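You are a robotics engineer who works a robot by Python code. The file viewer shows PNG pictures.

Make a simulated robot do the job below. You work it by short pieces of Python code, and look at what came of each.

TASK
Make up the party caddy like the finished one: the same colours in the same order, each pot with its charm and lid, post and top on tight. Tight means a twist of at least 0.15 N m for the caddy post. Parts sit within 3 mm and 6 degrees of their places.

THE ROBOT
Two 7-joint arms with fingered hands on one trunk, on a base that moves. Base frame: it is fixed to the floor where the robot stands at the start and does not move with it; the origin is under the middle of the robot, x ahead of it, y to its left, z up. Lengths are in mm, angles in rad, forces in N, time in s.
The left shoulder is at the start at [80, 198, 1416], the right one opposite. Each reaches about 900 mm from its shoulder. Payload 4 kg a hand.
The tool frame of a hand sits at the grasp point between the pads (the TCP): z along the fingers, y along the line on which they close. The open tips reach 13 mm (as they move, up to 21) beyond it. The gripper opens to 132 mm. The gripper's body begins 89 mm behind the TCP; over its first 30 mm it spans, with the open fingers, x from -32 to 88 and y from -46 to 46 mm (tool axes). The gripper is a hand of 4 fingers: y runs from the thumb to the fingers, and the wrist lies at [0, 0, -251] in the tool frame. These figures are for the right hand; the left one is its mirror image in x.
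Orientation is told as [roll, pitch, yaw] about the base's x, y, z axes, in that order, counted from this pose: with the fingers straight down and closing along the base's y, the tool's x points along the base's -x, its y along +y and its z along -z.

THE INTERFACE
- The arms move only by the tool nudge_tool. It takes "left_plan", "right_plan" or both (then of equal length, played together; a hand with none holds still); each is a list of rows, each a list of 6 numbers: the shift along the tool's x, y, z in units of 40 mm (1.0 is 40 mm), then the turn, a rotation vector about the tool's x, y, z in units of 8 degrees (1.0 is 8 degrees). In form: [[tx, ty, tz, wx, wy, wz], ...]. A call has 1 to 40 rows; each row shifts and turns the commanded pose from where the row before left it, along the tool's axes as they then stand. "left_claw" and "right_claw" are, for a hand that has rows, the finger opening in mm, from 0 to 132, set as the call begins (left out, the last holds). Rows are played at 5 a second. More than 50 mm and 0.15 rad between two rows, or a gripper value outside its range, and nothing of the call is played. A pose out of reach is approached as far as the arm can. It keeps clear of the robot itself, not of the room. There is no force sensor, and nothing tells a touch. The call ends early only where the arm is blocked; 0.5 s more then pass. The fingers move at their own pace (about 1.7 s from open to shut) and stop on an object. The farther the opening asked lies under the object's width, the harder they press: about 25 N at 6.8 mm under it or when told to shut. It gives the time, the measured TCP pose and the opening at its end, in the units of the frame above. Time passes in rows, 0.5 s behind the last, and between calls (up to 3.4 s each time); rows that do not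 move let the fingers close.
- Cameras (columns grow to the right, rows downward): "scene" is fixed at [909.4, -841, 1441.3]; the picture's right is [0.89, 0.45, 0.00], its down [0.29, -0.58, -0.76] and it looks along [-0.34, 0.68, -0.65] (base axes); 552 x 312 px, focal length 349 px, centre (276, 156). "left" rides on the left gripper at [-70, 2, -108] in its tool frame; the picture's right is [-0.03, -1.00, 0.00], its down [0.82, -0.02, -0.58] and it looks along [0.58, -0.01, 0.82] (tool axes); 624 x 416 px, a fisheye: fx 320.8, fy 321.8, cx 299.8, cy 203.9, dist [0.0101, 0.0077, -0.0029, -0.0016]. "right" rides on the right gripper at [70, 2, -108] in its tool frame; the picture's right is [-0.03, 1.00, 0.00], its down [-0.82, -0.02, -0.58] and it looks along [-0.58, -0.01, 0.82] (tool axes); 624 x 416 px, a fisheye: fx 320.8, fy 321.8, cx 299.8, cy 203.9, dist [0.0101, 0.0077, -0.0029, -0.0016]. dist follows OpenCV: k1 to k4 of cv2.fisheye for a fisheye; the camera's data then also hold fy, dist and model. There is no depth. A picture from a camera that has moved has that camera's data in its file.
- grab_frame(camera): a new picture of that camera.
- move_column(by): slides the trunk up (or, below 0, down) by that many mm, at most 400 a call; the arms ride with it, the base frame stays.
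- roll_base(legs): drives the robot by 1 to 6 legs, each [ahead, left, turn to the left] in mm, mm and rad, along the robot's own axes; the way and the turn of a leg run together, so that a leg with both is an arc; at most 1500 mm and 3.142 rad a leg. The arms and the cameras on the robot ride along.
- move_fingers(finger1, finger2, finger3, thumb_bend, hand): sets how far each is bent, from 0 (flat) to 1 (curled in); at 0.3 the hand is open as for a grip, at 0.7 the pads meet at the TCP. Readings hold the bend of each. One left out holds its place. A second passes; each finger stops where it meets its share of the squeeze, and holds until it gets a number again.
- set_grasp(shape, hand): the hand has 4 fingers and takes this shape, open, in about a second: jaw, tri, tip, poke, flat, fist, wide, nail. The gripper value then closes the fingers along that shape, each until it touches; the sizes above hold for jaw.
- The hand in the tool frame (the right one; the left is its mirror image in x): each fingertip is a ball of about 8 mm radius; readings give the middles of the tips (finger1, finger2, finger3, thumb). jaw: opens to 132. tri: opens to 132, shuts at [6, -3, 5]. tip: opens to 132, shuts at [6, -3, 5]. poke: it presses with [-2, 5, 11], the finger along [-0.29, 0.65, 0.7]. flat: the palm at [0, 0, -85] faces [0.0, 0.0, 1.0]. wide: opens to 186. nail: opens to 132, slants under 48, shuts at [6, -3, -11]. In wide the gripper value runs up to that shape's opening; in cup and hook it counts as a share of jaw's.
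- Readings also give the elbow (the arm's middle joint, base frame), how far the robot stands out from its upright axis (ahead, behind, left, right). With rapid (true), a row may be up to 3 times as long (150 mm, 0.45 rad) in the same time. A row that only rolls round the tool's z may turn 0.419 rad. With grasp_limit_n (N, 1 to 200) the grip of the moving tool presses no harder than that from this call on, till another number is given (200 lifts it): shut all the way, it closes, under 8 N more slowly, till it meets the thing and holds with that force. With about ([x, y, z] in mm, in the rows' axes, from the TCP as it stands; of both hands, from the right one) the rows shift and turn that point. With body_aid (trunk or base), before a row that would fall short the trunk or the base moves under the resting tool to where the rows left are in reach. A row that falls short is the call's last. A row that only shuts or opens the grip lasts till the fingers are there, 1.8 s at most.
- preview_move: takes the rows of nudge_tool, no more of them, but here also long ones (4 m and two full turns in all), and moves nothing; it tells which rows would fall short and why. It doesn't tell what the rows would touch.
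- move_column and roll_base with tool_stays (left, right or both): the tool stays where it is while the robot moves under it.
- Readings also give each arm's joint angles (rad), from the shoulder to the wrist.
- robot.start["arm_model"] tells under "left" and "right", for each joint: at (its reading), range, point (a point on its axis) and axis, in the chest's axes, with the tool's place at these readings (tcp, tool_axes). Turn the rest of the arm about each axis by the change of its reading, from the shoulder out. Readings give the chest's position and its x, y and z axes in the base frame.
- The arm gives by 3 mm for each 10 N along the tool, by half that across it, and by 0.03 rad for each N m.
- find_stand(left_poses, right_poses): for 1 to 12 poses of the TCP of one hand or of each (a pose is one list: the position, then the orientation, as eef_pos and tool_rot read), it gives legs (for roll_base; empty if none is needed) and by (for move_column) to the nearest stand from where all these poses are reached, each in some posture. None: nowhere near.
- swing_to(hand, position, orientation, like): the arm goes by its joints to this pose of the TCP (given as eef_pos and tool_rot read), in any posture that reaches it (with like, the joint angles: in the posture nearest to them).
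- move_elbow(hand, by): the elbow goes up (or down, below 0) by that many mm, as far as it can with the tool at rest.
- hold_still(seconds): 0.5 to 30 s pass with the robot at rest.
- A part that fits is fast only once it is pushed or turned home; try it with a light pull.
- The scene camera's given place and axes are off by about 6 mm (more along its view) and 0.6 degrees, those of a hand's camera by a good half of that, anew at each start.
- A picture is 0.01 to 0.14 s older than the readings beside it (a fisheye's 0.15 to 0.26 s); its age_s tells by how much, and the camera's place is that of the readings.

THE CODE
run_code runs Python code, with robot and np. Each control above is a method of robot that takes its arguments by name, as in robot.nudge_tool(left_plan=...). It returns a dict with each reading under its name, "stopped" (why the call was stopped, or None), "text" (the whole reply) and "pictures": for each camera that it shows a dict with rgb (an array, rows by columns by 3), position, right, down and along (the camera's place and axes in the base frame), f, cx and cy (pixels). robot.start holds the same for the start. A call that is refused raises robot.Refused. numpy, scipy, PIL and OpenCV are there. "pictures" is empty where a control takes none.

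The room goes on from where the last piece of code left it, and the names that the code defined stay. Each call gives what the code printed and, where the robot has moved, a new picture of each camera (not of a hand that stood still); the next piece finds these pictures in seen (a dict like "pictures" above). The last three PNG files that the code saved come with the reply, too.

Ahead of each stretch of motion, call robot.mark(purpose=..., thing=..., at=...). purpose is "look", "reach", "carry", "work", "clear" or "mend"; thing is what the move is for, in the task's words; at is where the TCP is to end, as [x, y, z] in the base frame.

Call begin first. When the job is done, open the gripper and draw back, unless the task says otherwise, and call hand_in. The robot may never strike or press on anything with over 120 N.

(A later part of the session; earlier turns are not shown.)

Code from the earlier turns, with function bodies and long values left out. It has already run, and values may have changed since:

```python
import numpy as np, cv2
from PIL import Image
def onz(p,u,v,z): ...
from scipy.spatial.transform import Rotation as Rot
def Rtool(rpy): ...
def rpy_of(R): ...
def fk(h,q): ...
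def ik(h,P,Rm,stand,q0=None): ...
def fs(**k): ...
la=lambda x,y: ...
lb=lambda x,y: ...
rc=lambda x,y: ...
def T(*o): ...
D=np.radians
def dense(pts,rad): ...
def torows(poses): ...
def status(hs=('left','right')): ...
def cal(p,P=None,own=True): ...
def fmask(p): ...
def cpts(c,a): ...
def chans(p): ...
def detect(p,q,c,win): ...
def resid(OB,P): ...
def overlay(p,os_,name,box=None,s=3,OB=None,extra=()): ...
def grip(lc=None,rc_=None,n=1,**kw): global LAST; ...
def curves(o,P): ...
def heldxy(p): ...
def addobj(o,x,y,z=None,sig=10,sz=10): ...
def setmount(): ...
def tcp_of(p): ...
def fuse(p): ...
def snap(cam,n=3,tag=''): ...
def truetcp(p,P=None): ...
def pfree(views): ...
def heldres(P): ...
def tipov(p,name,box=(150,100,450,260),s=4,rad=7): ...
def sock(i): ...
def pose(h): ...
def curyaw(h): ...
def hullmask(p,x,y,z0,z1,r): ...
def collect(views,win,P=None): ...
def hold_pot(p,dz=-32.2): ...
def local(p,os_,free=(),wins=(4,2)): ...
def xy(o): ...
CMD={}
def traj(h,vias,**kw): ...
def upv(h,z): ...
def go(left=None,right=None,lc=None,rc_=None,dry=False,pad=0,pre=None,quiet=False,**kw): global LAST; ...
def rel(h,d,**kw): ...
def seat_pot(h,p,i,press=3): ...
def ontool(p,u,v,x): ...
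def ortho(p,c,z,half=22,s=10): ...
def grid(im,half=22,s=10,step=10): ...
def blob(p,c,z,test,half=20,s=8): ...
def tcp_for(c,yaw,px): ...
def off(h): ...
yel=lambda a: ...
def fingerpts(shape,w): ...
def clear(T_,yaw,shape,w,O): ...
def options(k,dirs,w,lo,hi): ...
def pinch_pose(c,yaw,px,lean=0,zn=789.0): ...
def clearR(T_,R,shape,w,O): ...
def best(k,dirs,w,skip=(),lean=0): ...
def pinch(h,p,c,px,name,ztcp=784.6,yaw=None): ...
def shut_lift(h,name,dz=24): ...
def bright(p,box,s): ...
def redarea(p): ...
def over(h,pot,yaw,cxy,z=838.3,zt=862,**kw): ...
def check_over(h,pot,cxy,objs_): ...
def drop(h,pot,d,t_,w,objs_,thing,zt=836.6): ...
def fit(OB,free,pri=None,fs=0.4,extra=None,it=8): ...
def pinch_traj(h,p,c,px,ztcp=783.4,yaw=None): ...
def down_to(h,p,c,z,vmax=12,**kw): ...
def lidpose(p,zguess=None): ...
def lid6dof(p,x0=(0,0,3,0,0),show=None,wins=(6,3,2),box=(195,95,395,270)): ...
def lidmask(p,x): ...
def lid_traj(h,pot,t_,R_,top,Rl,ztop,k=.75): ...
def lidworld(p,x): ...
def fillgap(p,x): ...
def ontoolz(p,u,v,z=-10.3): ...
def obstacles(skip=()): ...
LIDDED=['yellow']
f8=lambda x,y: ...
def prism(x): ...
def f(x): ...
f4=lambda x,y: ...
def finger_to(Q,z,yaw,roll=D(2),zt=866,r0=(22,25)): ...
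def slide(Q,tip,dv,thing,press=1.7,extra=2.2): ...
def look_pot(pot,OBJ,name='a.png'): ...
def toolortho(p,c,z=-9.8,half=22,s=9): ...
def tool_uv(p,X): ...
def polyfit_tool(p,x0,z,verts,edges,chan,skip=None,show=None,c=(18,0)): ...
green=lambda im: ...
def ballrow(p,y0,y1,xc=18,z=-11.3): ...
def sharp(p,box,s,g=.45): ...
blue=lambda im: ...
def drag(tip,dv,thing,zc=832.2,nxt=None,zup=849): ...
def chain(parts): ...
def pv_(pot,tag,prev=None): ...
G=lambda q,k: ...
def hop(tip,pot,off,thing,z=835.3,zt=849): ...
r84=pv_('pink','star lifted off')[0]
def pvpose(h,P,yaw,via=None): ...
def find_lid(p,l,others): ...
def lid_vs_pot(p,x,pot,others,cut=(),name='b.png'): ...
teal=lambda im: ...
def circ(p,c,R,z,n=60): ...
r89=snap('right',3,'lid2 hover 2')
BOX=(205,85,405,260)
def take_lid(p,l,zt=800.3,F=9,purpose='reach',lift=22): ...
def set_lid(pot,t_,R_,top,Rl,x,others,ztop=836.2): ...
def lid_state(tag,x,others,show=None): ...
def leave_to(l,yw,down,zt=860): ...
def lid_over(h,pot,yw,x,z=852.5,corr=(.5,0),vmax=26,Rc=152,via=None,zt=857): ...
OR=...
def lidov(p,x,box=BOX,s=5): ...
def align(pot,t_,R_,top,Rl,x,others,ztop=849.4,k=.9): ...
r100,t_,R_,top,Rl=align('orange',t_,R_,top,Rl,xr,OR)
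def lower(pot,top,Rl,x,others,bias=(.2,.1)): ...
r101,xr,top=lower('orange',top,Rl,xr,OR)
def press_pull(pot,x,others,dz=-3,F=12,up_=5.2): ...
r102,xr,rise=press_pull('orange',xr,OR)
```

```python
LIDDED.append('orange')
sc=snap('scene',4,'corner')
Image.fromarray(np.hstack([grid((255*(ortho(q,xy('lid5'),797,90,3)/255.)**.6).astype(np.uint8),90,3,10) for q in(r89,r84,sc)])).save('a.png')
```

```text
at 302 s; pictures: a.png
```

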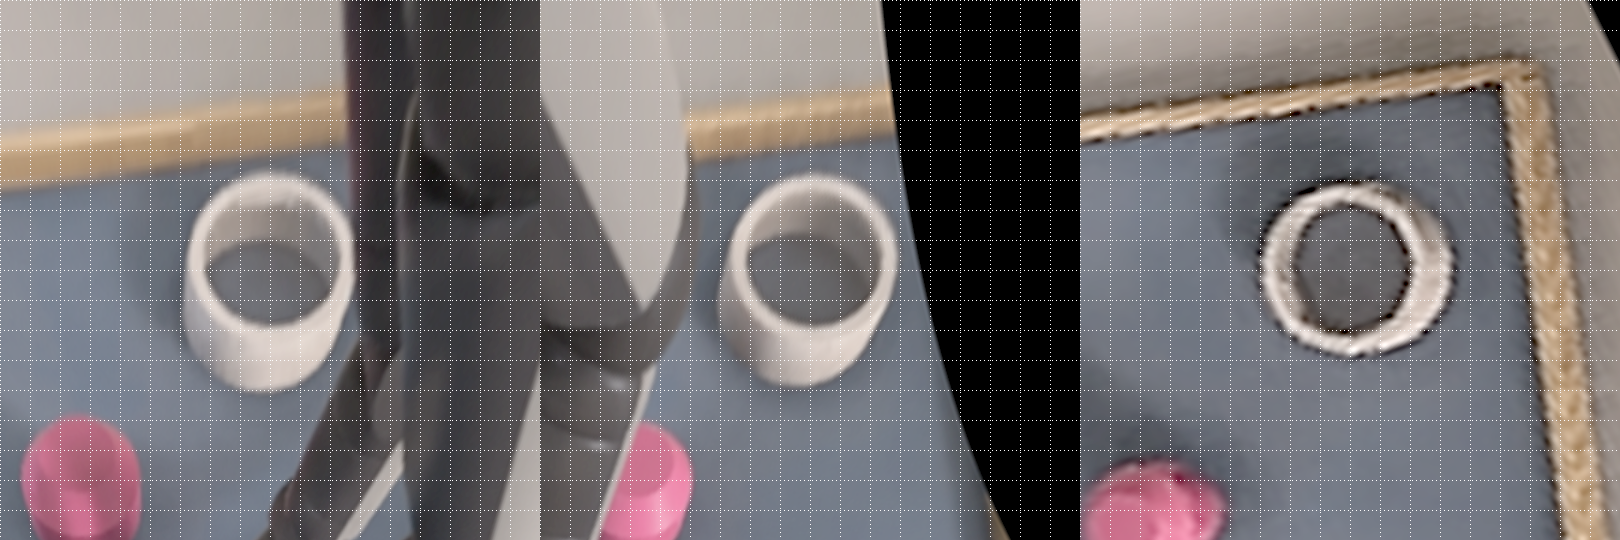

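```python
import inspect
def take_lid(p,l,zt=800.3,F=9,purpose='reach',lift=22):
    robot.mark(purpose=purpose,thing='lid',at=[*xy(l),802])
    go(right=down_to('right',p,xy(l),zt,vmax=9),quiet=True)
    grip(rc_=0,n=4,grasp_limit_n=F)
    a=snap('right',2,l+' gripped');x,_=lid6dof(a,(0,0,2.5,0,0),box=BOX)
    robot.mark(purpose='carry',thing='lid',at=[*xy(l),802+lift])
    go(right=rel('right',[0,0,lift+2],vmax=7,acc=3))
    b=snap('right',3,l+' lifted');x,_=lid6dof(b,x,'a.png',box=BOX);return b,x
def leave_to(l,yw,down,zt=860,op=62):
    P0=CMD['right'][0];robot.mark(purpose='clear',thing='lid',at=[float(P0[0]),float(P0[1]),839])
    go(right=rel('right',[0,0,down],vmax=4,acc=3),quiet=True);grip(rc_=58,n=1)
    c=xy(l)+[.5,0];robot.mark(purpose='reach',thing='lid',at=[*c,802])
    go(right=traj('right',[upv('right',zt),[*c,zt],[*c,824]],yaw=yw,rad=[(8,22),(40,30)],rot=(20,-15),vmax=40,acc=11),rc_=op,grasp_limit_n=9)
    p=snap('right',3,l+' hover');return p
print(pvpose('right',[841.7,-411.2,802],D(7.5)))
p=leave_to('lid5',D(7.5),-5.5,op=60)
Image.fromarray(bright(p,(0,0,624,416),2)).save('a.png')
```

```text
every row is in reach right fingertips at the last pose, as now bent (base frame): [[821.0, -386.0, 798.0], [856.0, -379.0, 797.0], [863.0, -434.0, 797.0], [826.0, -437.0, 798.0]]
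right [641.8, -195.4, 841.8] [0.008, 0.056, 1.188] w 59.0 tips [[17.9, 36.7, 5.5], [-18.0, 37.5, 4.9], [-17.7, -37.5, 4.8], [19.8, -36.9, 5.1]] q [-0.346, -0.246, 1.141, 0.963, 2.161, 2.45, -0.105]
t 304.6 chest z 1280.3 stopped None
12 rows; err {'right': [-0.3, 2.4, 0.7]}
right [841.4, -408.8, 824.7] [-0.003, 0.004, 0.133] w 60.0 tips [[17.9, 38.2, 4.9], [-18.4, 38.6, 5.4], [-18.0, -38.5, 5.4], [18.0, -38.6, 5.1]] q [0.187, 0.607, 0.4, 0.663, 2.443, 2.059, 0.677]
t 307.8 chest z 1280.5 stopped None
at 308 s; pictures: scene, right, a.png
```

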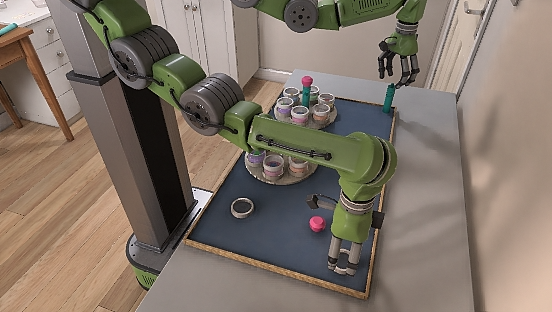

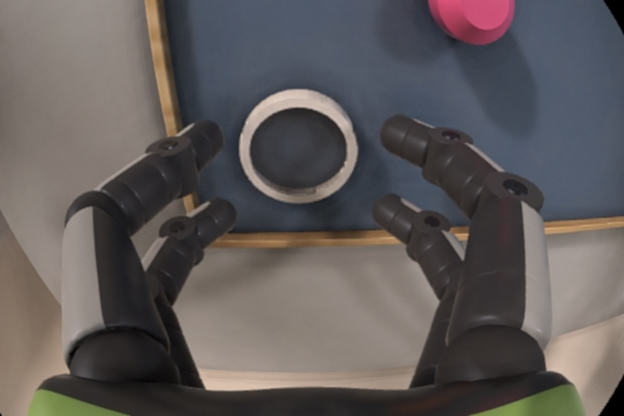

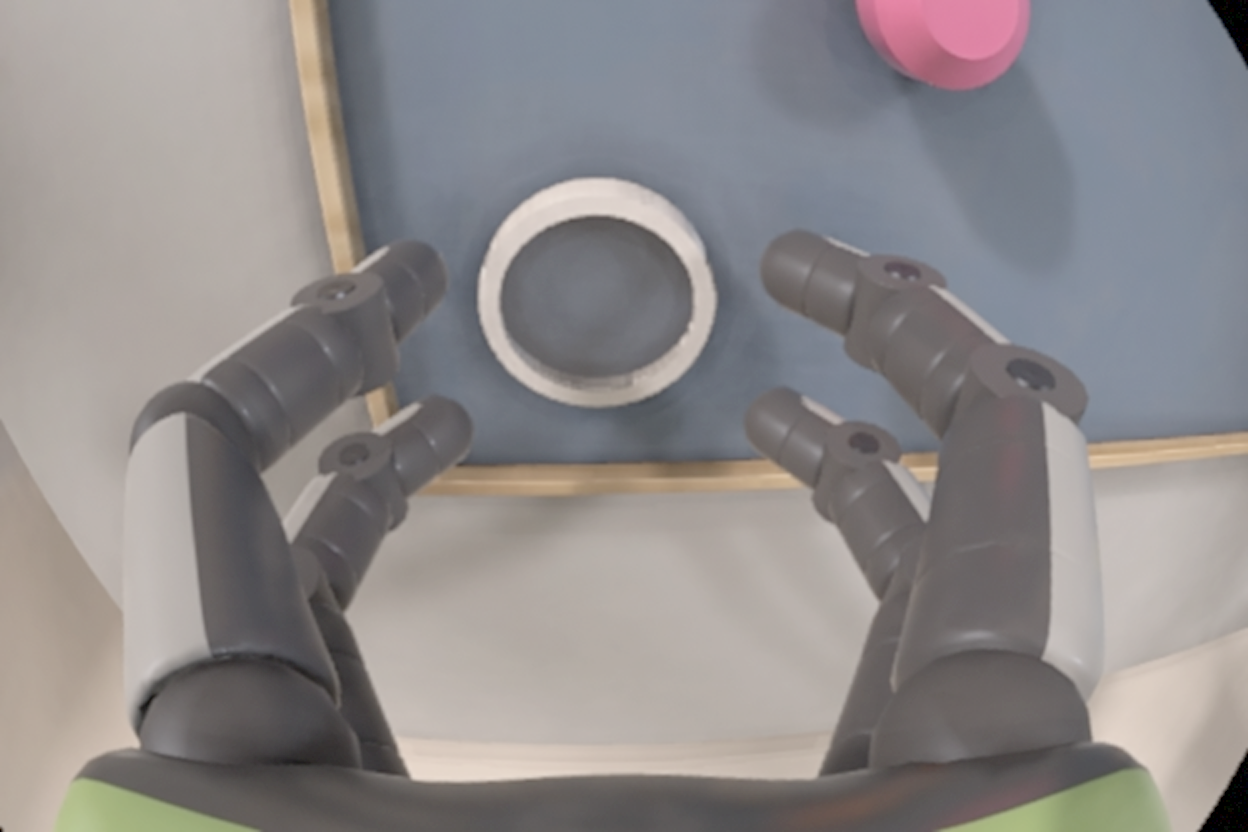

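```python
OB=find_lid(p,'lid5',[])
q=cal(p)
for uv in [(334,40),(364,230),(398,400),(450,465),(740,462)]:
    print(uv,np.round(onz(q,uv[0]/2,uv[1]/2,787.4),1))
for uv in [(290,10),(310,10),(318,170),(338,170),(450,490),(740,486),(450,478),(740,475)]:
    print(uv,np.round(onz(q,uv[0]/2,uv[1]/2,798),1),np.round(onz(q,uv[0]/2,uv[1]/2,803),1))
overlay(p,['lid5'],'a.png',(200,60,400,260),4,OB)
```

```text
lid5 [ 841.3 -411.2] tcp [ 841.7 -408.7  825.4]
(334, 40) [ 784.8 -475.9  787.4]
(364, 230) [ 831.1 -469.4  787.4]
(398, 400) [ 881.1 -463.2  787.4]
(450, 465) [ 903.2 -448.8  787.4]
(740, 462) [ 892.4 -362.7  787.4]
(290, 10) [ 777.2 -481.8  798. ] [ 777.1 -479.4  803. ]
(310, 10) [ 777.5 -477.1  798. ] [ 777.4 -474.9  803. ]
(318, 170) [ 813.1 -476.1  798. ] [ 811.7 -473.9  803. ]
(338, 170) [ 813.  -471.2  798. ] [ 811.7 -469.2  803. ]
(450, 490) [ 903.4 -446.8  798. ] [ 898.7 -445.7  803. ]
(740, 486) [ 892.6 -364.5  798. ] [ 888.3 -366.5  803. ]
(450, 478) [ 898.8 -446.6  798. ] [ 894.2 -445.5  803. ]
(740, 475) [ 888.5 -365.5  798. ] [ 884.4 -367.4  803. ]
at 308 s; pictures: a.png
```

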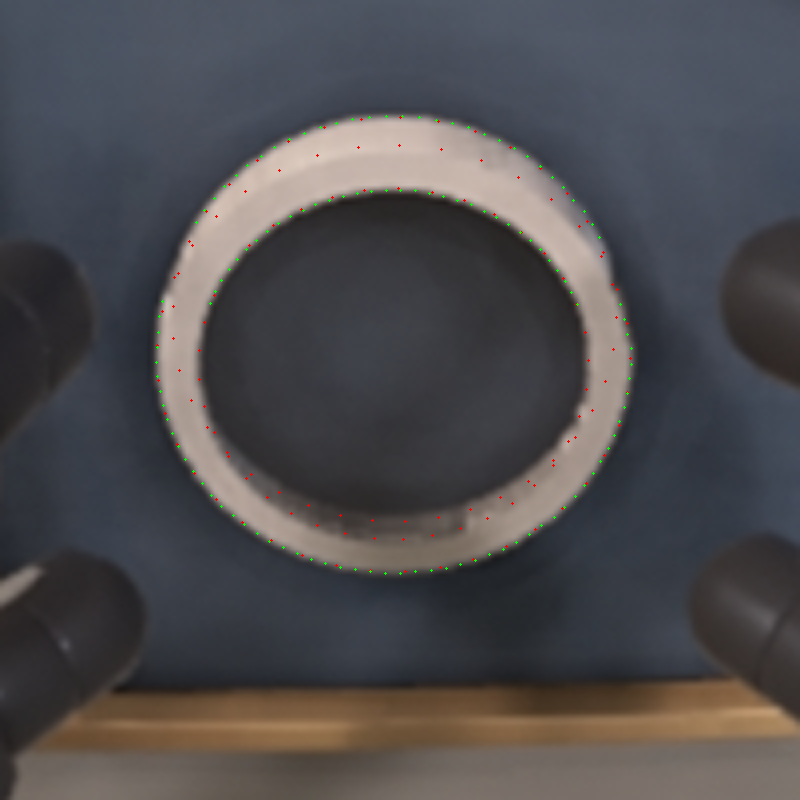

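```python
rb,xr=take_lid(p,'lid5',lift=32)
print(xr)
```

```text
right shift [ -0.4  -2.5 -25.1]
right [842.3, -411.2, 802.2] [0.004, 0.001, 0.137] w 36.9 tips [[18.4, 30.0, 4.3], [-17.5, 31.2, 5.0], [-18.4, -25.0, 5.6], [18.5, -23.3, 5.0]] q [0.195, 0.639, 0.326, 0.644, 2.503, 1.965, 0.719]
t 311.3 chest z 1280.6 stopped None
lid in tool [-0.8  3.1  2.2  0.   0.2] n [58, 36, 52] res 0.12
6 rows; err {'right': [-0.5, 1.7, -0.9]}
right [840.8, -412.0, 832.0] [0.0, 0.003, 0.137] w 36.8 tips [[17.8, 29.3, 4.9], [-17.5, 31.2, 5.0], [-18.4, -25.0, 5.6], [18.5, -23.3, 5.0]] q [0.194, 0.599, 0.421, 0.674, 2.429, 2.091, 0.651]
t 313.0 chest z 1281.0 stopped None
lid in tool [-0.9  2.9  2.6  0.1  0.8] n [43, 35, 52] res 0.13
[-0.91217518  2.86355203  2.64774503  0.09115524  0.82798065]
at 313 s; pictures: scene, right, a.png
```

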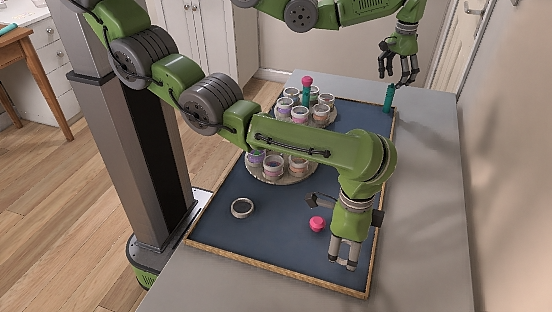

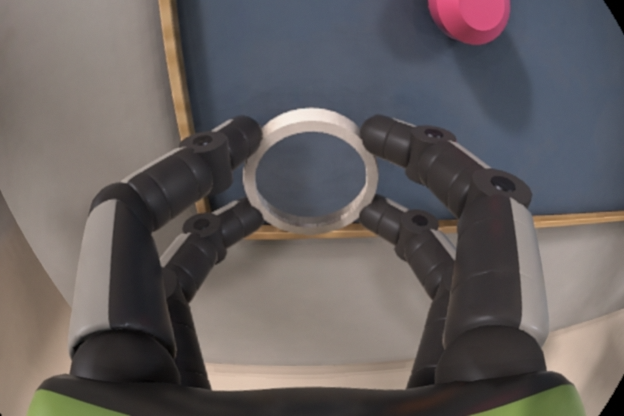

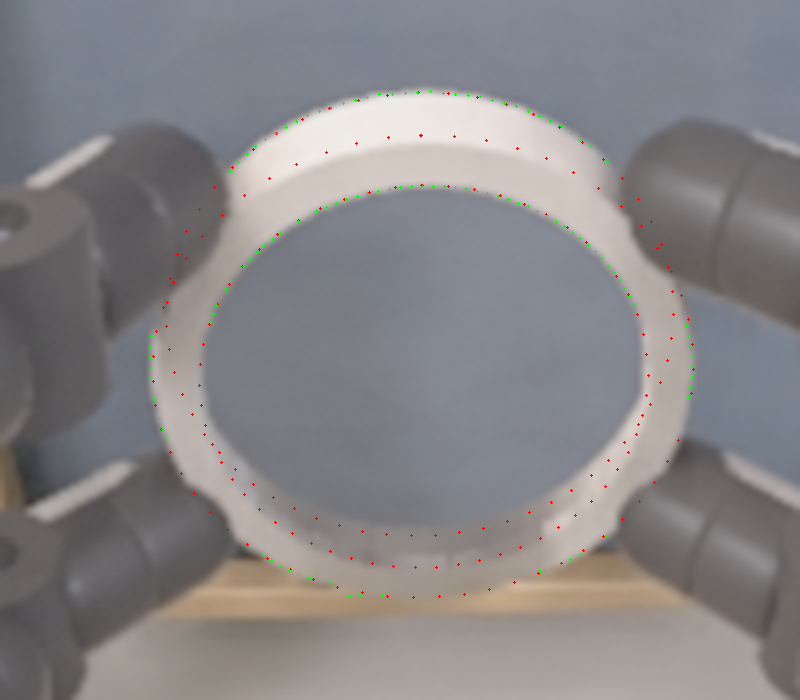

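```python
go(right=lid_over('right','blue',D(67.9),xr,Rc=150,zt=861))
p=snap('right',3,'lid over blue')
OR=['cad','P_purple','lid1']
t_,R_,top,Rl=lid_vs_pot(p,xr,'blue',OR)
Image.fromarray(lidov(p,xr,(225,95,385,245),5)).save('a.png')
```

```text
20 rows; err {'right': [-1.4, 0.9, -0.5]}
right [514.1, -142.2, 852.0] [0.002, 0.0, 1.19] w 36.5 tips [[18.0, 28.0, 4.7], [-17.5, 31.2, 5.0], [-18.4, -25.0, 5.6], [18.5, -23.3, 5.0]] q [-0.648, -0.579, 1.178, 1.361, 2.108, 2.564, 0.117]
t 318.2 chest z 1281.4 stopped None
pot [ 512.9 -141.3] lid top [ 510.3 -140.3  850.4] bottom [ 510.2 -140.5  838.8] tilt deg [-0.3 -0.8] n [('P_blue', 28), ('P_blue', 39)] tcp [ 512.6 -142.2  853. ] [ 1.00e-03 -0.00e+00  1.19e+00]
at 318 s; pictures: scene, right, b.png, a.png
```

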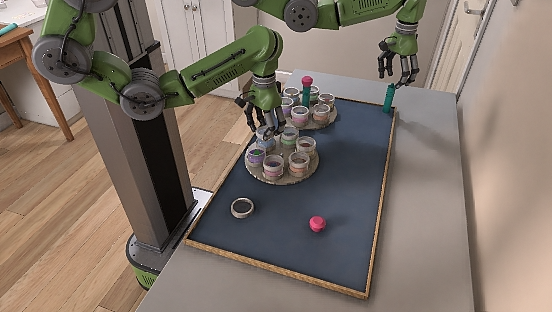

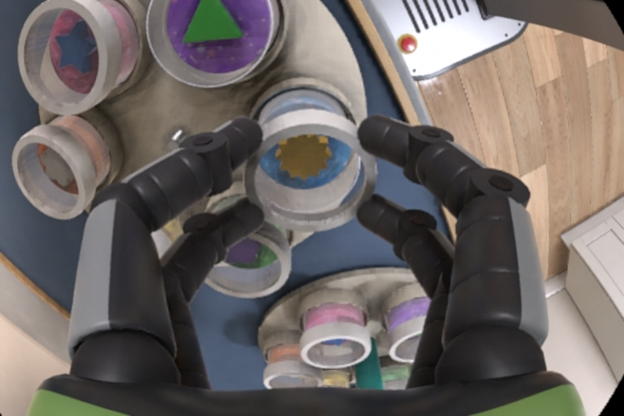

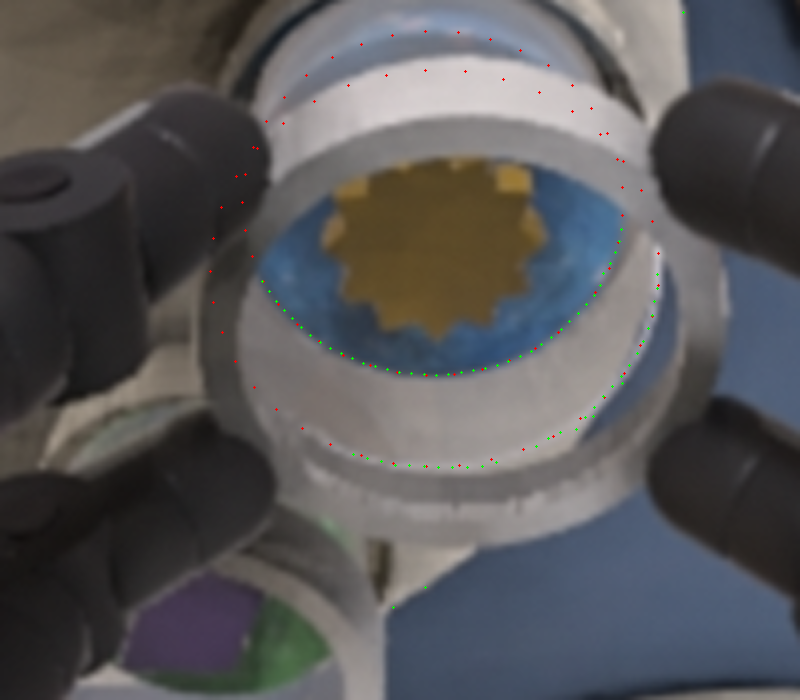

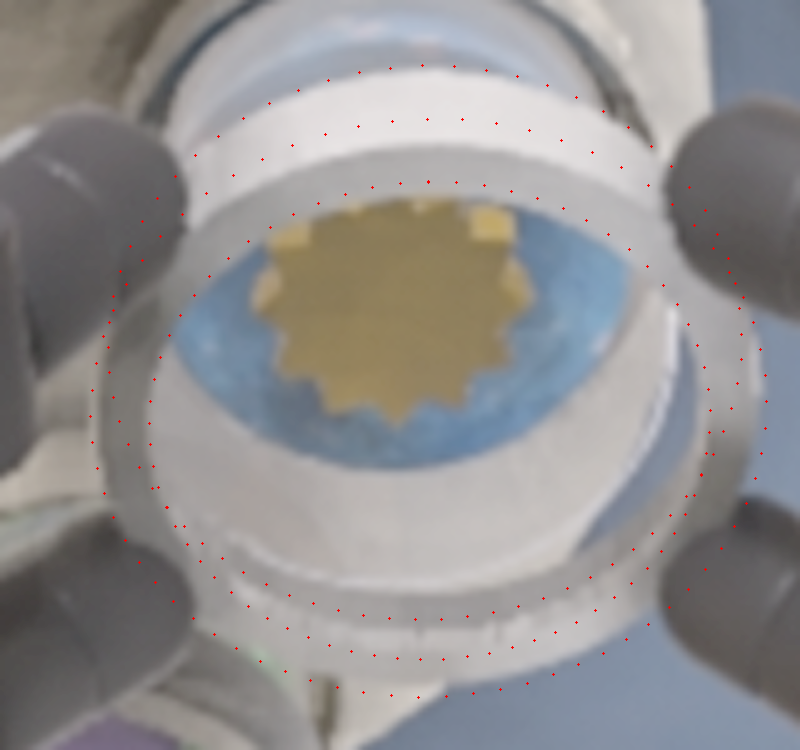

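```python
x2,_=lid6dof(p,xr,'b.png',box=BOX)
x2,_=lid6dof(p,x2,'b.png',box=BOX)
Image.fromarray(np.hstack([bright(rb,(225,95,395,245),4),bright(p,(225,95,395,245),4)])).save('a.png')
```

```text
lid in tool [-1.5  2.6  3.1  1.4  4.3] n [37, 33, 36] res 0.21
lid in tool [-1.5  2.6  3.1  1.4  4.3] n [37, 33, 36] res 0.21
at 318 s; pictures: b.png, a.png
```

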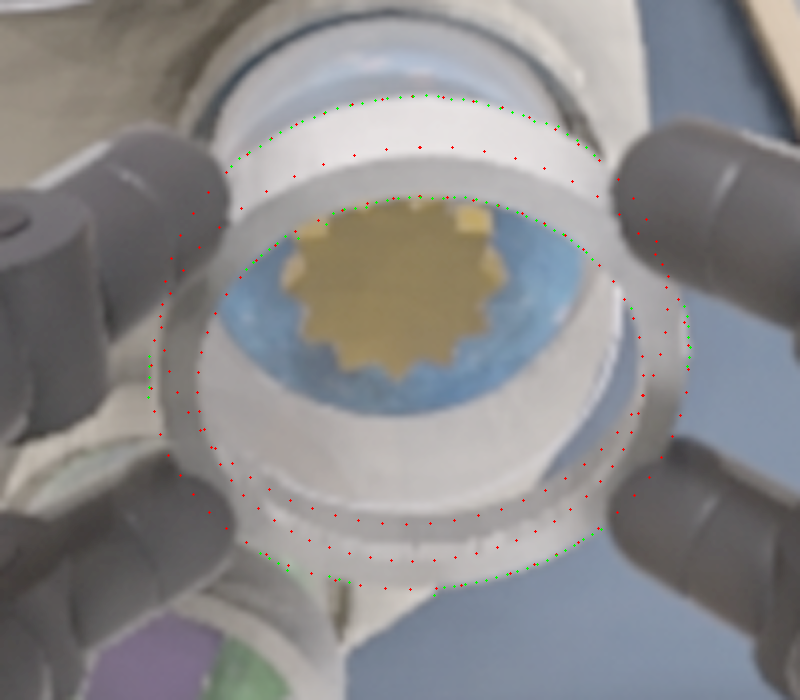

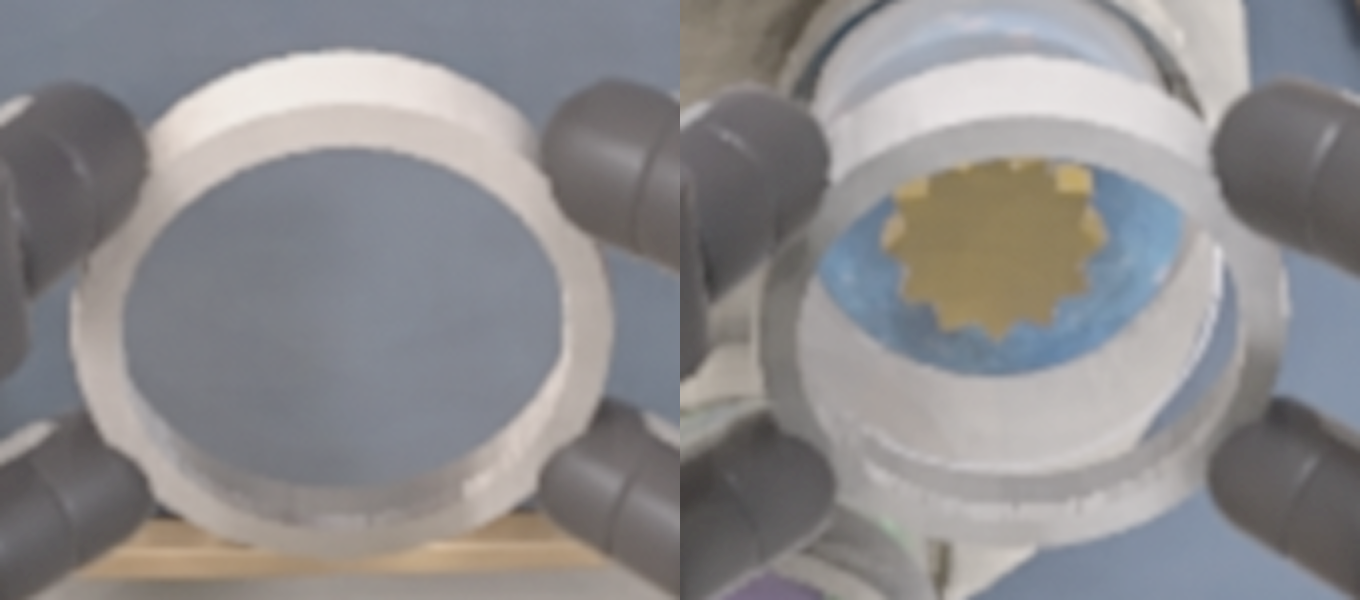

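```python
src=inspect.getsource(lid6dof).replace('def lid6dof(','def lid6b(').replace("e=-c[3]*gaussian_filter1d(pr,2.5,order=1)*4;","e=-c[3]*gaussian_filter1d(pr,2.5,order=1)*4;e=abs(e) if c[2]=='far' else e;").replace("seg[j]<3.5","seg[j]<2.5").replace("(x[2]-x0[2])/4","(x[2]-x0[2])/10").replace("(x[3:]-0)/6","(x[3:]-0)/15")
exec(src)
ims=[]
for x0 in [(-1.5,2.8,4.5,1,5),(-2.5,2.8,5.5,1,6)]:
    x3,im=lid6b(p,x0,None,wins=(3,2,2),box=BOX);ims.append(im)
Image.fromarray(np.hstack(ims)).save('a.png')
print(lid6b(rb,xr,None,wins=(3,2,2),box=BOX)[0])
```

```text
lid in tool [-1.9  2.8  4.   0.5  4. ] n [52, 33, 37] res 0.18
lid in tool [-1.9  2.8  4.   0.5  4. ] n [52, 33, 37] res 0.18
lid in tool [-0.9  2.9  2.6  0.   0.8] n [51, 35, 52] res 0.14
[-0.90000024  2.86708759  2.60849227  0.03303263  0.7999775 ]
at 318 s; pictures: a.png
```

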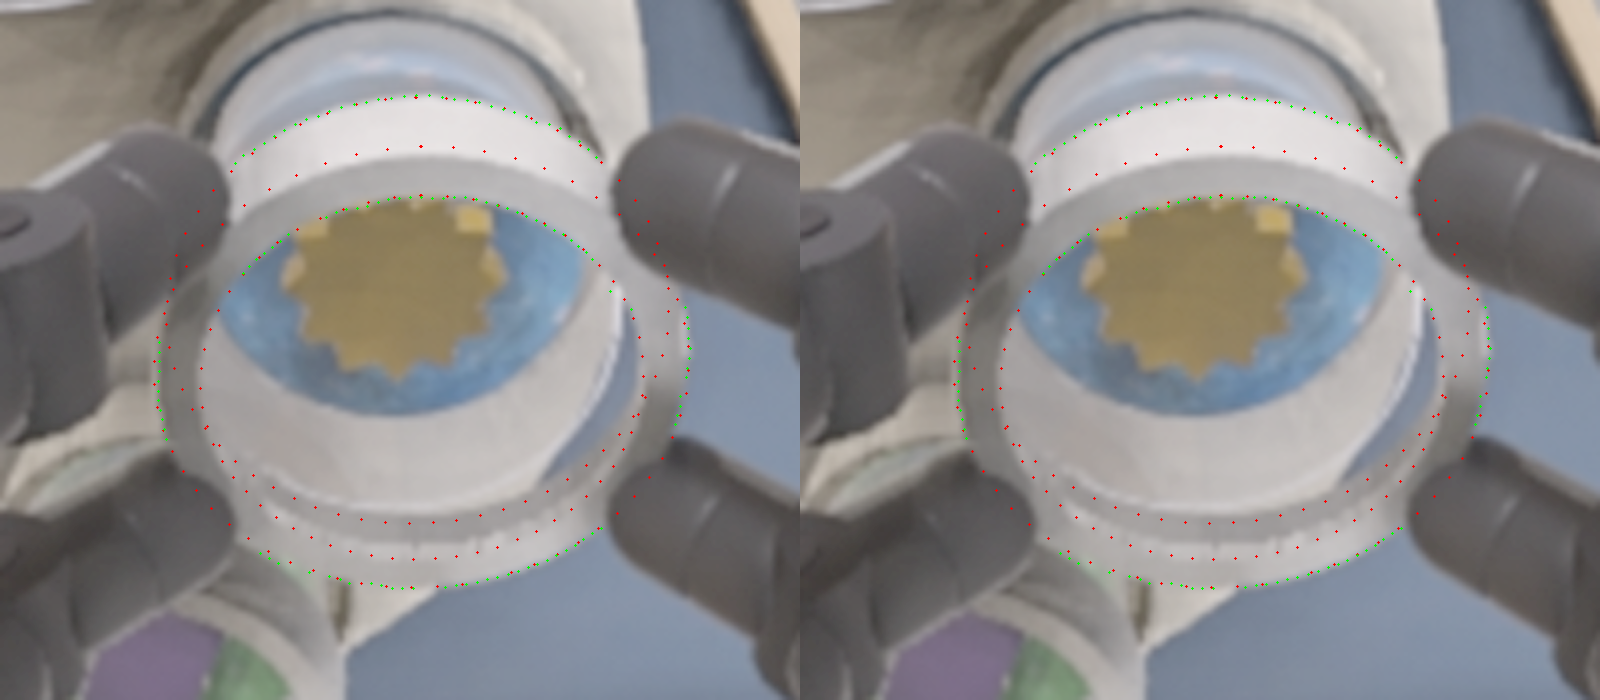

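```python
xr=x3.copy()
t_,R_,top,Rl=lid_vs_pot(p,xr,'blue',OR)
p,t_,R_,top,Rl=align('blue',t_,R_,top,Rl,xr,OR)
x4,im=lid6b(p,xr,'a.png',wins=(3,2,2),box=BOX)
```

```text
pot [ 512.9 -141.3] lid top [ 510.7 -139.4  849.1] bottom [ 510.5 -140.2  837.5] tilt deg [-1.  -3.8] n [('P_blue', 21), ('P_blue', 39)] tcp [ 512.6 -142.2  853.1] [ 1.00e-03 -0.00e+00  1.19e+00]
shift [ 2.1 -2.   0.2]
pot [ 513.  -141.3] lid top [ 513.4 -141.8  850.3] bottom [ 513.4 -142.   838.7] tilt deg [-0.1 -0.6] n [('P_blue', 35), ('P_blue', 37)] tcp [ 515.2 -144.8  854.2] [ 0.007 -0.059  1.19 ]
lid in tool [-2.   2.6  4.3  0.2  4.5] n [55, 31, 40] res 0.17
at 319 s; pictures: scene, right, b.png, a.png
```

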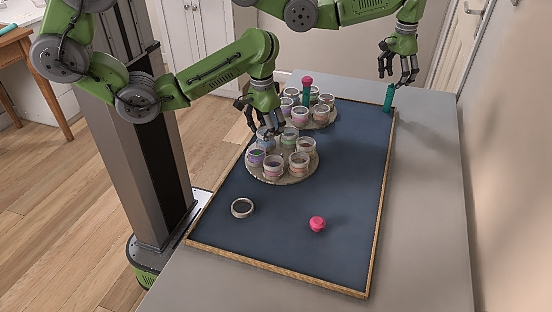

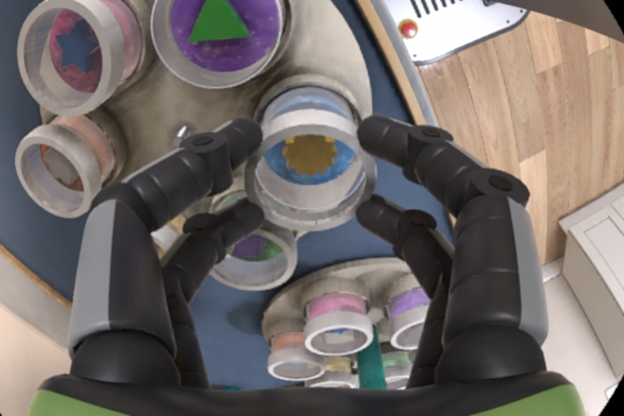

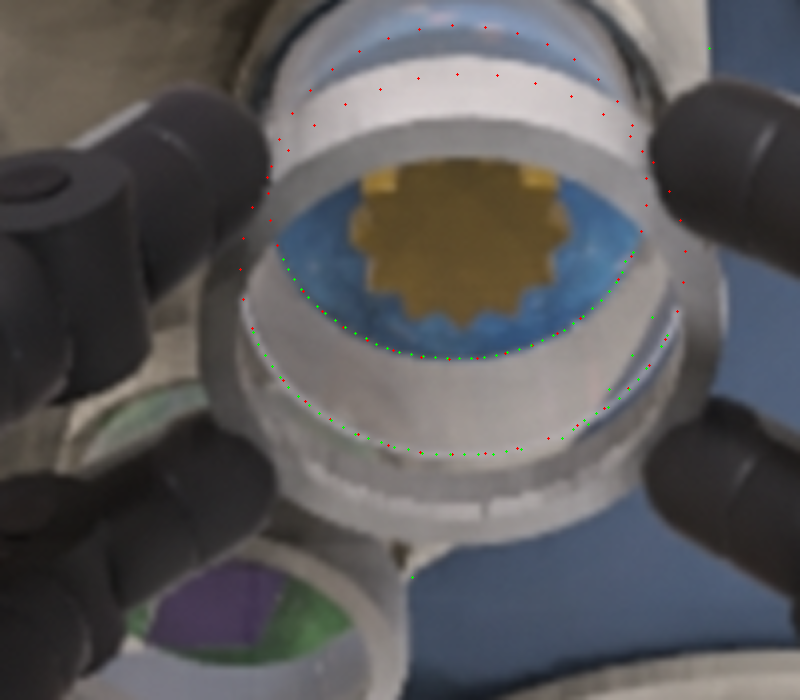

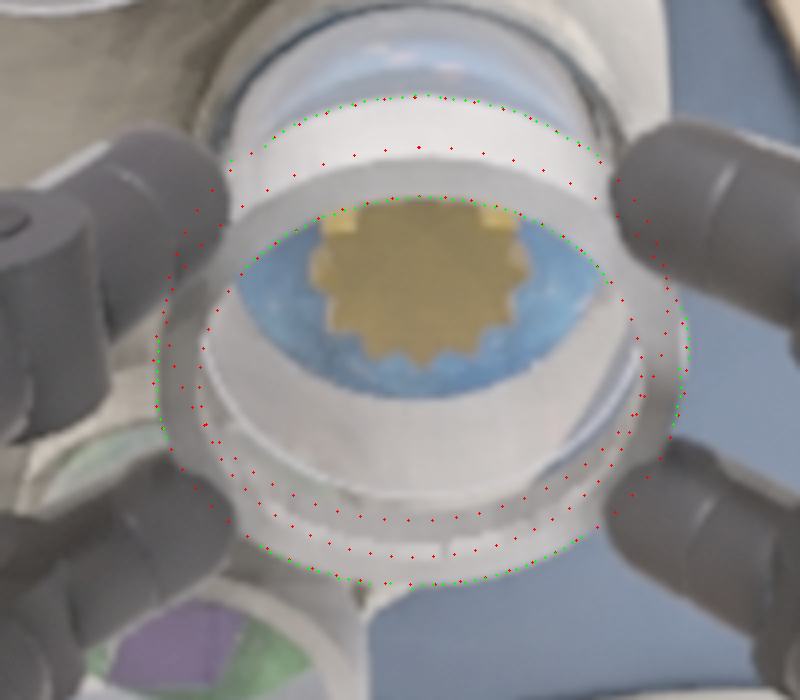

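```python
xr=x4.copy()
t_,R_,top,Rl=lid_vs_pot(p,xr,'blue',OR)
p,xr,top=lower('blue',top,Rl,xr,OR,bias=(0,.1))
```

```text
pot [ 513.  -141.3] lid top [ 513.6 -141.8  850. ] bottom [ 513.5 -142.   838.4] tilt deg [-0.6 -1. ] n [('P_blue', 34), ('P_blue', 37)] tcp [ 515.2 -144.8  854.2] [ 0.007 -0.059  1.19 ]
lid in tool [-2.   2.7  3.5  0.2  3.3] n [35, 23, 47] res 0.14
lid top [ 513.3 -141.7  839. ] tilt [-0.2  0.3] tcp [ 515.  -144.7  842.3] cmd [ 517.2 -144.5  838.9]
gap 21.2 tips [[18.0, 28.0, 4.7], [-17.7, 30.9, 4.5], [-18.5, -24.4, 4.1], [17.1, -23.0, 5.3]]
at 321 s; pictures: scene, right, b.png, a.png
```

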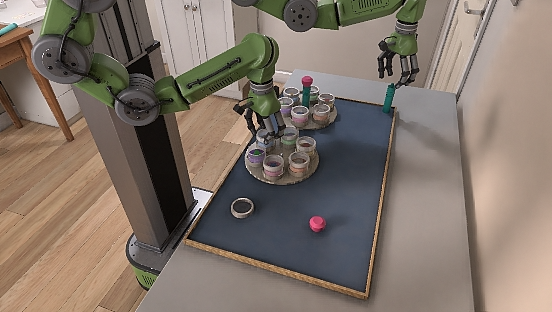

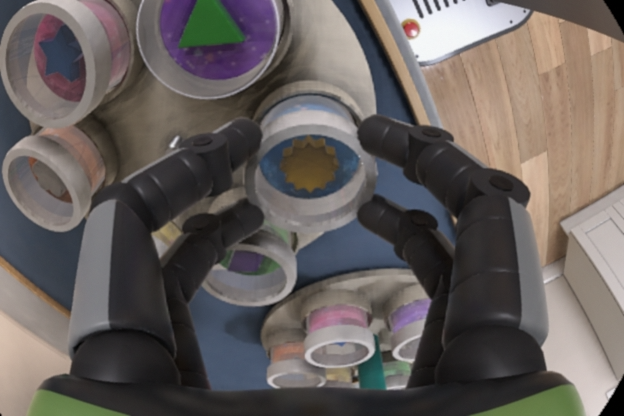

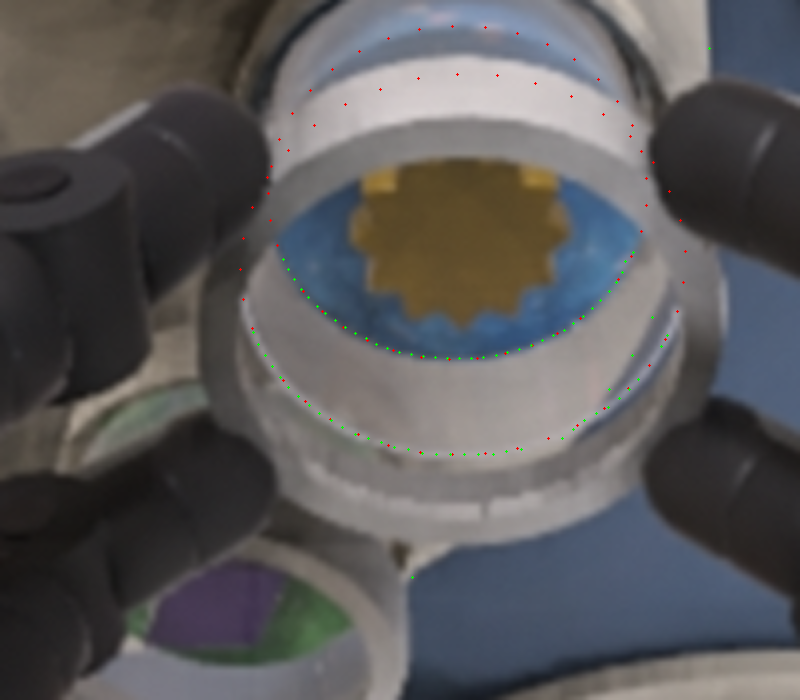

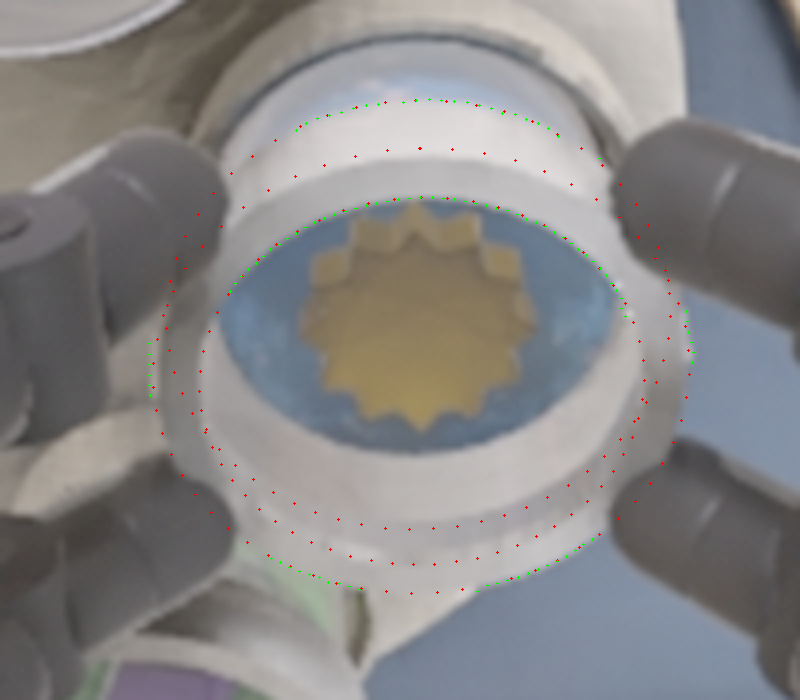

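```python
lid6dof_old=lid6dof;lid6dof=lambda p,x0,show=None,box=BOX,wins=(4,3,2):lid6b(p,x0,show,wins=wins,box=box)
p,xr,rise=press_pull('blue',xr,OR,dz=-3.5);print('rise',rise)
```

```text
lid in tool [-2.2  3.1  3.3  0.1  3.2] n [49, 27, 49] res 0.18
lid top [ 513.2 -141.4  838.5] tilt [-0.   0.5] tcp [ 515.2 -144.8  841.6] cmd [ 517.2 -144.5  835.4]
gap 21.2 tips [[18.0, 28.0, 4.7], [-17.7, 30.9, 4.5], [-18.5, -24.4, 4.1], [18.0, -22.1, 5.4]]
lid in tool [-2.4  2.5  5.  -0.7  5. ] n [55, 31, 47] res 0.19
lid top [ 513.7 -140.1  842. ] tilt [-1.6 -0.9] tcp [ 515.  -143.6  846.8] cmd [ 517.2 -144.5  846.6]
gap 22.0 tips [[18.0, 28.0, 4.7], [-18.6, 30.7, 4.5], [-18.5, -24.4, 4.1], [19.4, -22.9, 5.4]]
rise 3.52232421574206
at 323 s; pictures: scene, right, a.png
```

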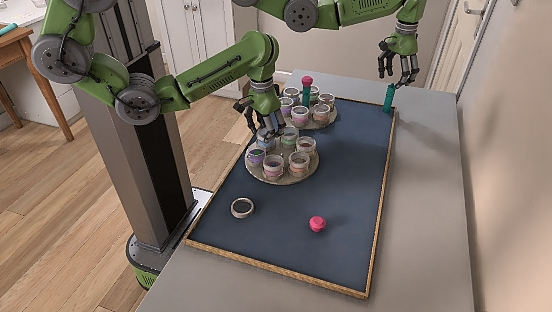

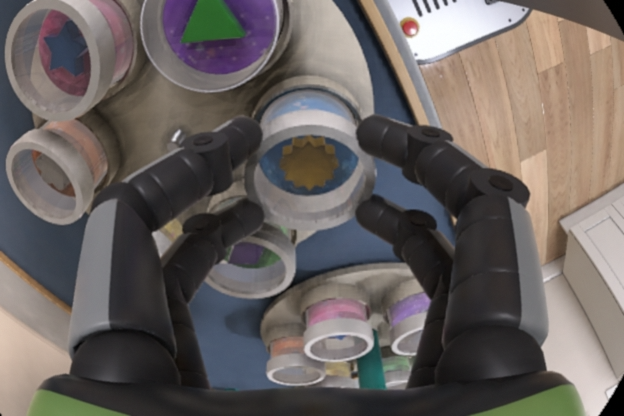

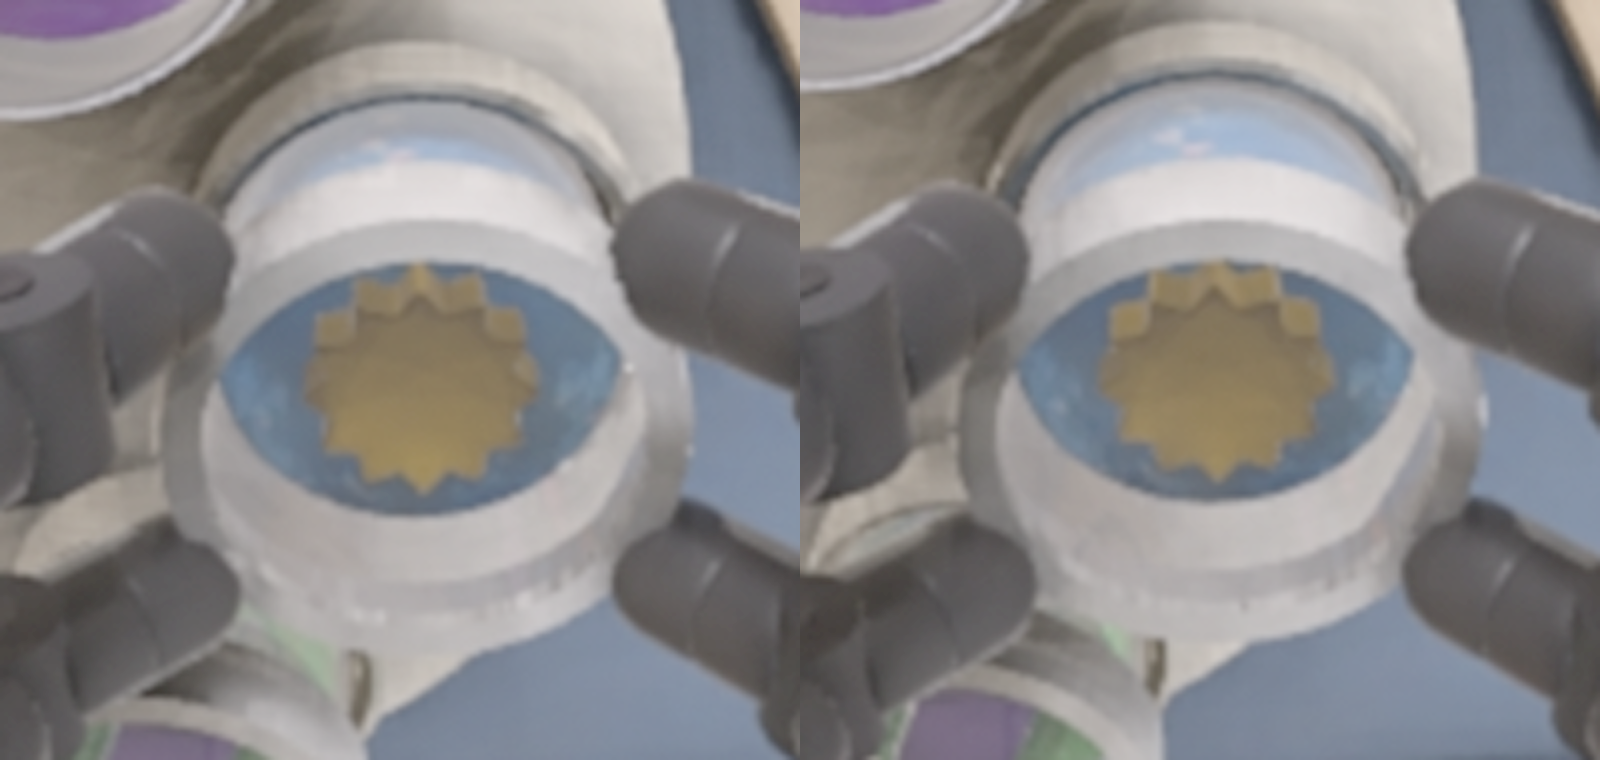

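```python
print(pvpose('right',[574.3,-378.1,802],D(127.9)))
p=leave_to('lid1',D(127.9),-6)
OB=find_lid(p,'lid1',['cad']);overlay(p,['lid1'],'a.png',(200,60,400,260),4,OB)
```

```text
right hand would fall short: row 7 (row 7: the arm would meet the robot's body; short by 15.0 mm and 0.052 rad; another posture of the arm reaches the last pose; with body_aid the robot looks for a place from which the rows are in reach) right fingertips at the last pose, as now bent (base frame): [[564.0, -409.0, 797.0], [540.0
right [515.3, -144.6, 841.0] [0.008, -0.063, 1.191] w 58.5 tips [[17.7, 37.4, 5.3], [-18.5, 39.2, 4.7], [-18.9, -36.2, 5.1], [18.7, -36.5, 4.2]] q [-0.614, -0.576, 1.065, 1.473, 2.227, 2.454, 0.182]
t 325.2 chest z 1281.8 stopped None
PREVIEW right hand would fall short: row 10 (row 10: the arm would meet the robot's body; short by 8.0 mm and 0.035 rad; another posture of the arm reaches the last pose; with body_aid the robot looks for a place from which the rows are in reach)
right fingertips at the last pose, as now bent (base frame): [[557.0, -415.0, 819.0], [533.0, -388.0, 819.0], [592.0, -341.0, 819.0], [615.0, -370.0, 819.0]]
Traceback (most recent call last):
  File "code191", line 2, in <module>
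    p=leave_to('lid1',D(127.9),-6)
  File "code182", line 13, in leave_to
    go(right=traj('right',[upv('right',zt),[*c,zt],[*c,824]],yaw=yw,rad=[(8,22),(40,30)],rot=(20,-15),vmax=40,acc=11),rc_=op,grasp_limit_n=9)
    ~~^^^^^^^^^^^^^^^^^^^^^^^^^^^^^^^^^^^^^^^^^^^^^^^^^^^^^^^^^^^^^^^^^^^^^^^^^^^^^^^^^^^^^^^^^^^^^^^^^^^^^^^^^^^^^^^^^^^^^^^^^^^^^^^^^^^^^^^
  File "code26", line 26, in go
    if 'every row is in reach' not in pv['text']: print('PREVIEW',pv['text']);raise RuntimeError('preview')
                                                                              ^^^^^^^^^^^^^^^^^^^^^^^^^^^^^
RuntimeError: preview
at 325 s; pictures: scene, right
```

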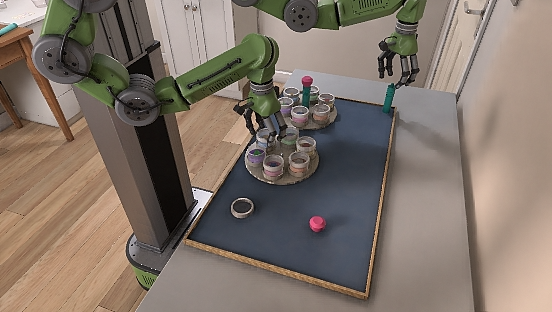

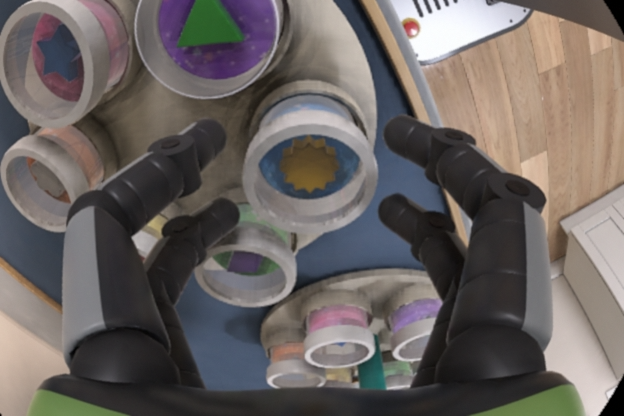

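```python
c=xy('lid1')+[.5,0];pp=xy('P_purple')
def pvchain(h,wps):
    ps=[CMD[h]]
    for P,yw,n in wps:
        a=ps[-1];b=(np.array(P,float),np.array([0,0,yw]))
        ps+=[(a[0]+(b[0]-a[0])*u,a[1]+(b[1]-a[1])*u) for u in np.linspace(0,1,n+1)[1:]]
    return robot.preview_move(**{h+'_plan':torows(ps)})['text'].split('fingertips at')[0][:300].replace('\n',' ')
for a,b in [(67.9,127.9),(90,127.9),(105,127.9),(67.9,115),(7.9,-52.1),(-30,-52.1),(-52.1,-52.1)]:
    print(a,b,pvchain('right',[(upv('right',860),D(67.9),1),([*c,860],D(a),8),([*c,802],D(a),2),([*c,857],D(a),2),([*pp,857],D(b),8),([*pp,836],D(b),2)]))
```

```text
67.9 127.9 right hand would fall short: row 9 (row 9: the arm would meet the robot's body; short by 10.0 mm and 0.0 rad; another posture of the arm reaches the last pose; with body_aid the robot looks for a place from which the rows are in reach) right 
90 127.9 right hand would fall short: row 9 (row 9: the arm would meet the robot's body; short by 10.0 mm and 0.017 rad; another posture of the arm reaches the last pose; with body_aid the robot looks for a place from which the rows are in reach) right 
105 127.9 right hand would fall short: row 9 (row 9: the arm would meet the robot's body; short by 10.0 mm and 0.035 rad; another posture of the arm reaches the last pose; with body_aid the robot looks for a place from which the rows are in reach) right 
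67.9 115 right hand would fall short: row 9 (row 9: the arm would meet the robot's body; short by 10.0 mm and 0.0 rad; another posture of the arm reaches the last pose; with body_aid the robot looks for a place from which the rows are in reach) right 
7.9 -52.1 every row is in reach right 
-30 -52.1 every row is in reach right 
-52.1 -52.1 every row is in reach right
at 325 s; pictures: scene
```

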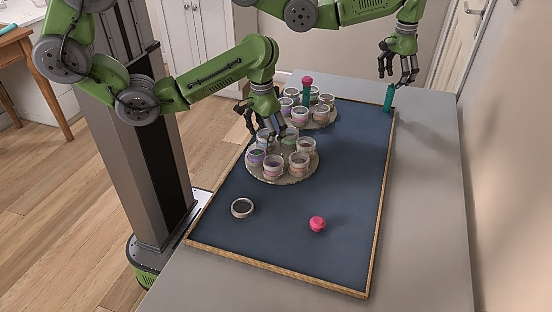

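```python
robot.mark(purpose='reach',thing='lid',at=[*c,802])
go(right=traj('right',[upv('right',860),[*c,860],[*c,824]],yaw=D(-52.1),rad=[(8,22),(40,30)],rot=(16,-4),vmax=40,acc=11),rc_=62,grasp_limit_n=9)
p=snap('right',3,'lid1 hover')
OB=find_lid(p,'lid1',['cad']);overlay(p,['lid1'],'a.png',(200,60,400,260),4,OB)
```

```text
18 rows; err {'right': [-1.1, 1.4, 0.7]}
right [573.2, -376.7, 824.7] [-0.003, 0.006, -0.907] w 61.5 tips [[17.6, 39.1, 4.6], [-18.5, 39.2, 4.7], [-17.8, -38.8, 4.8], [17.7, -39.4, 5.3]] q [0.141, -0.576, 0.934, 1.606, 2.096, 2.581, 1.414]
t 329.1 chest z 1279.1 stopped None
lid1 [ 574.9 -379.4] tcp [ 573.2 -376.5  825.5]
at 329 s; pictures: scene, right, a.png
```

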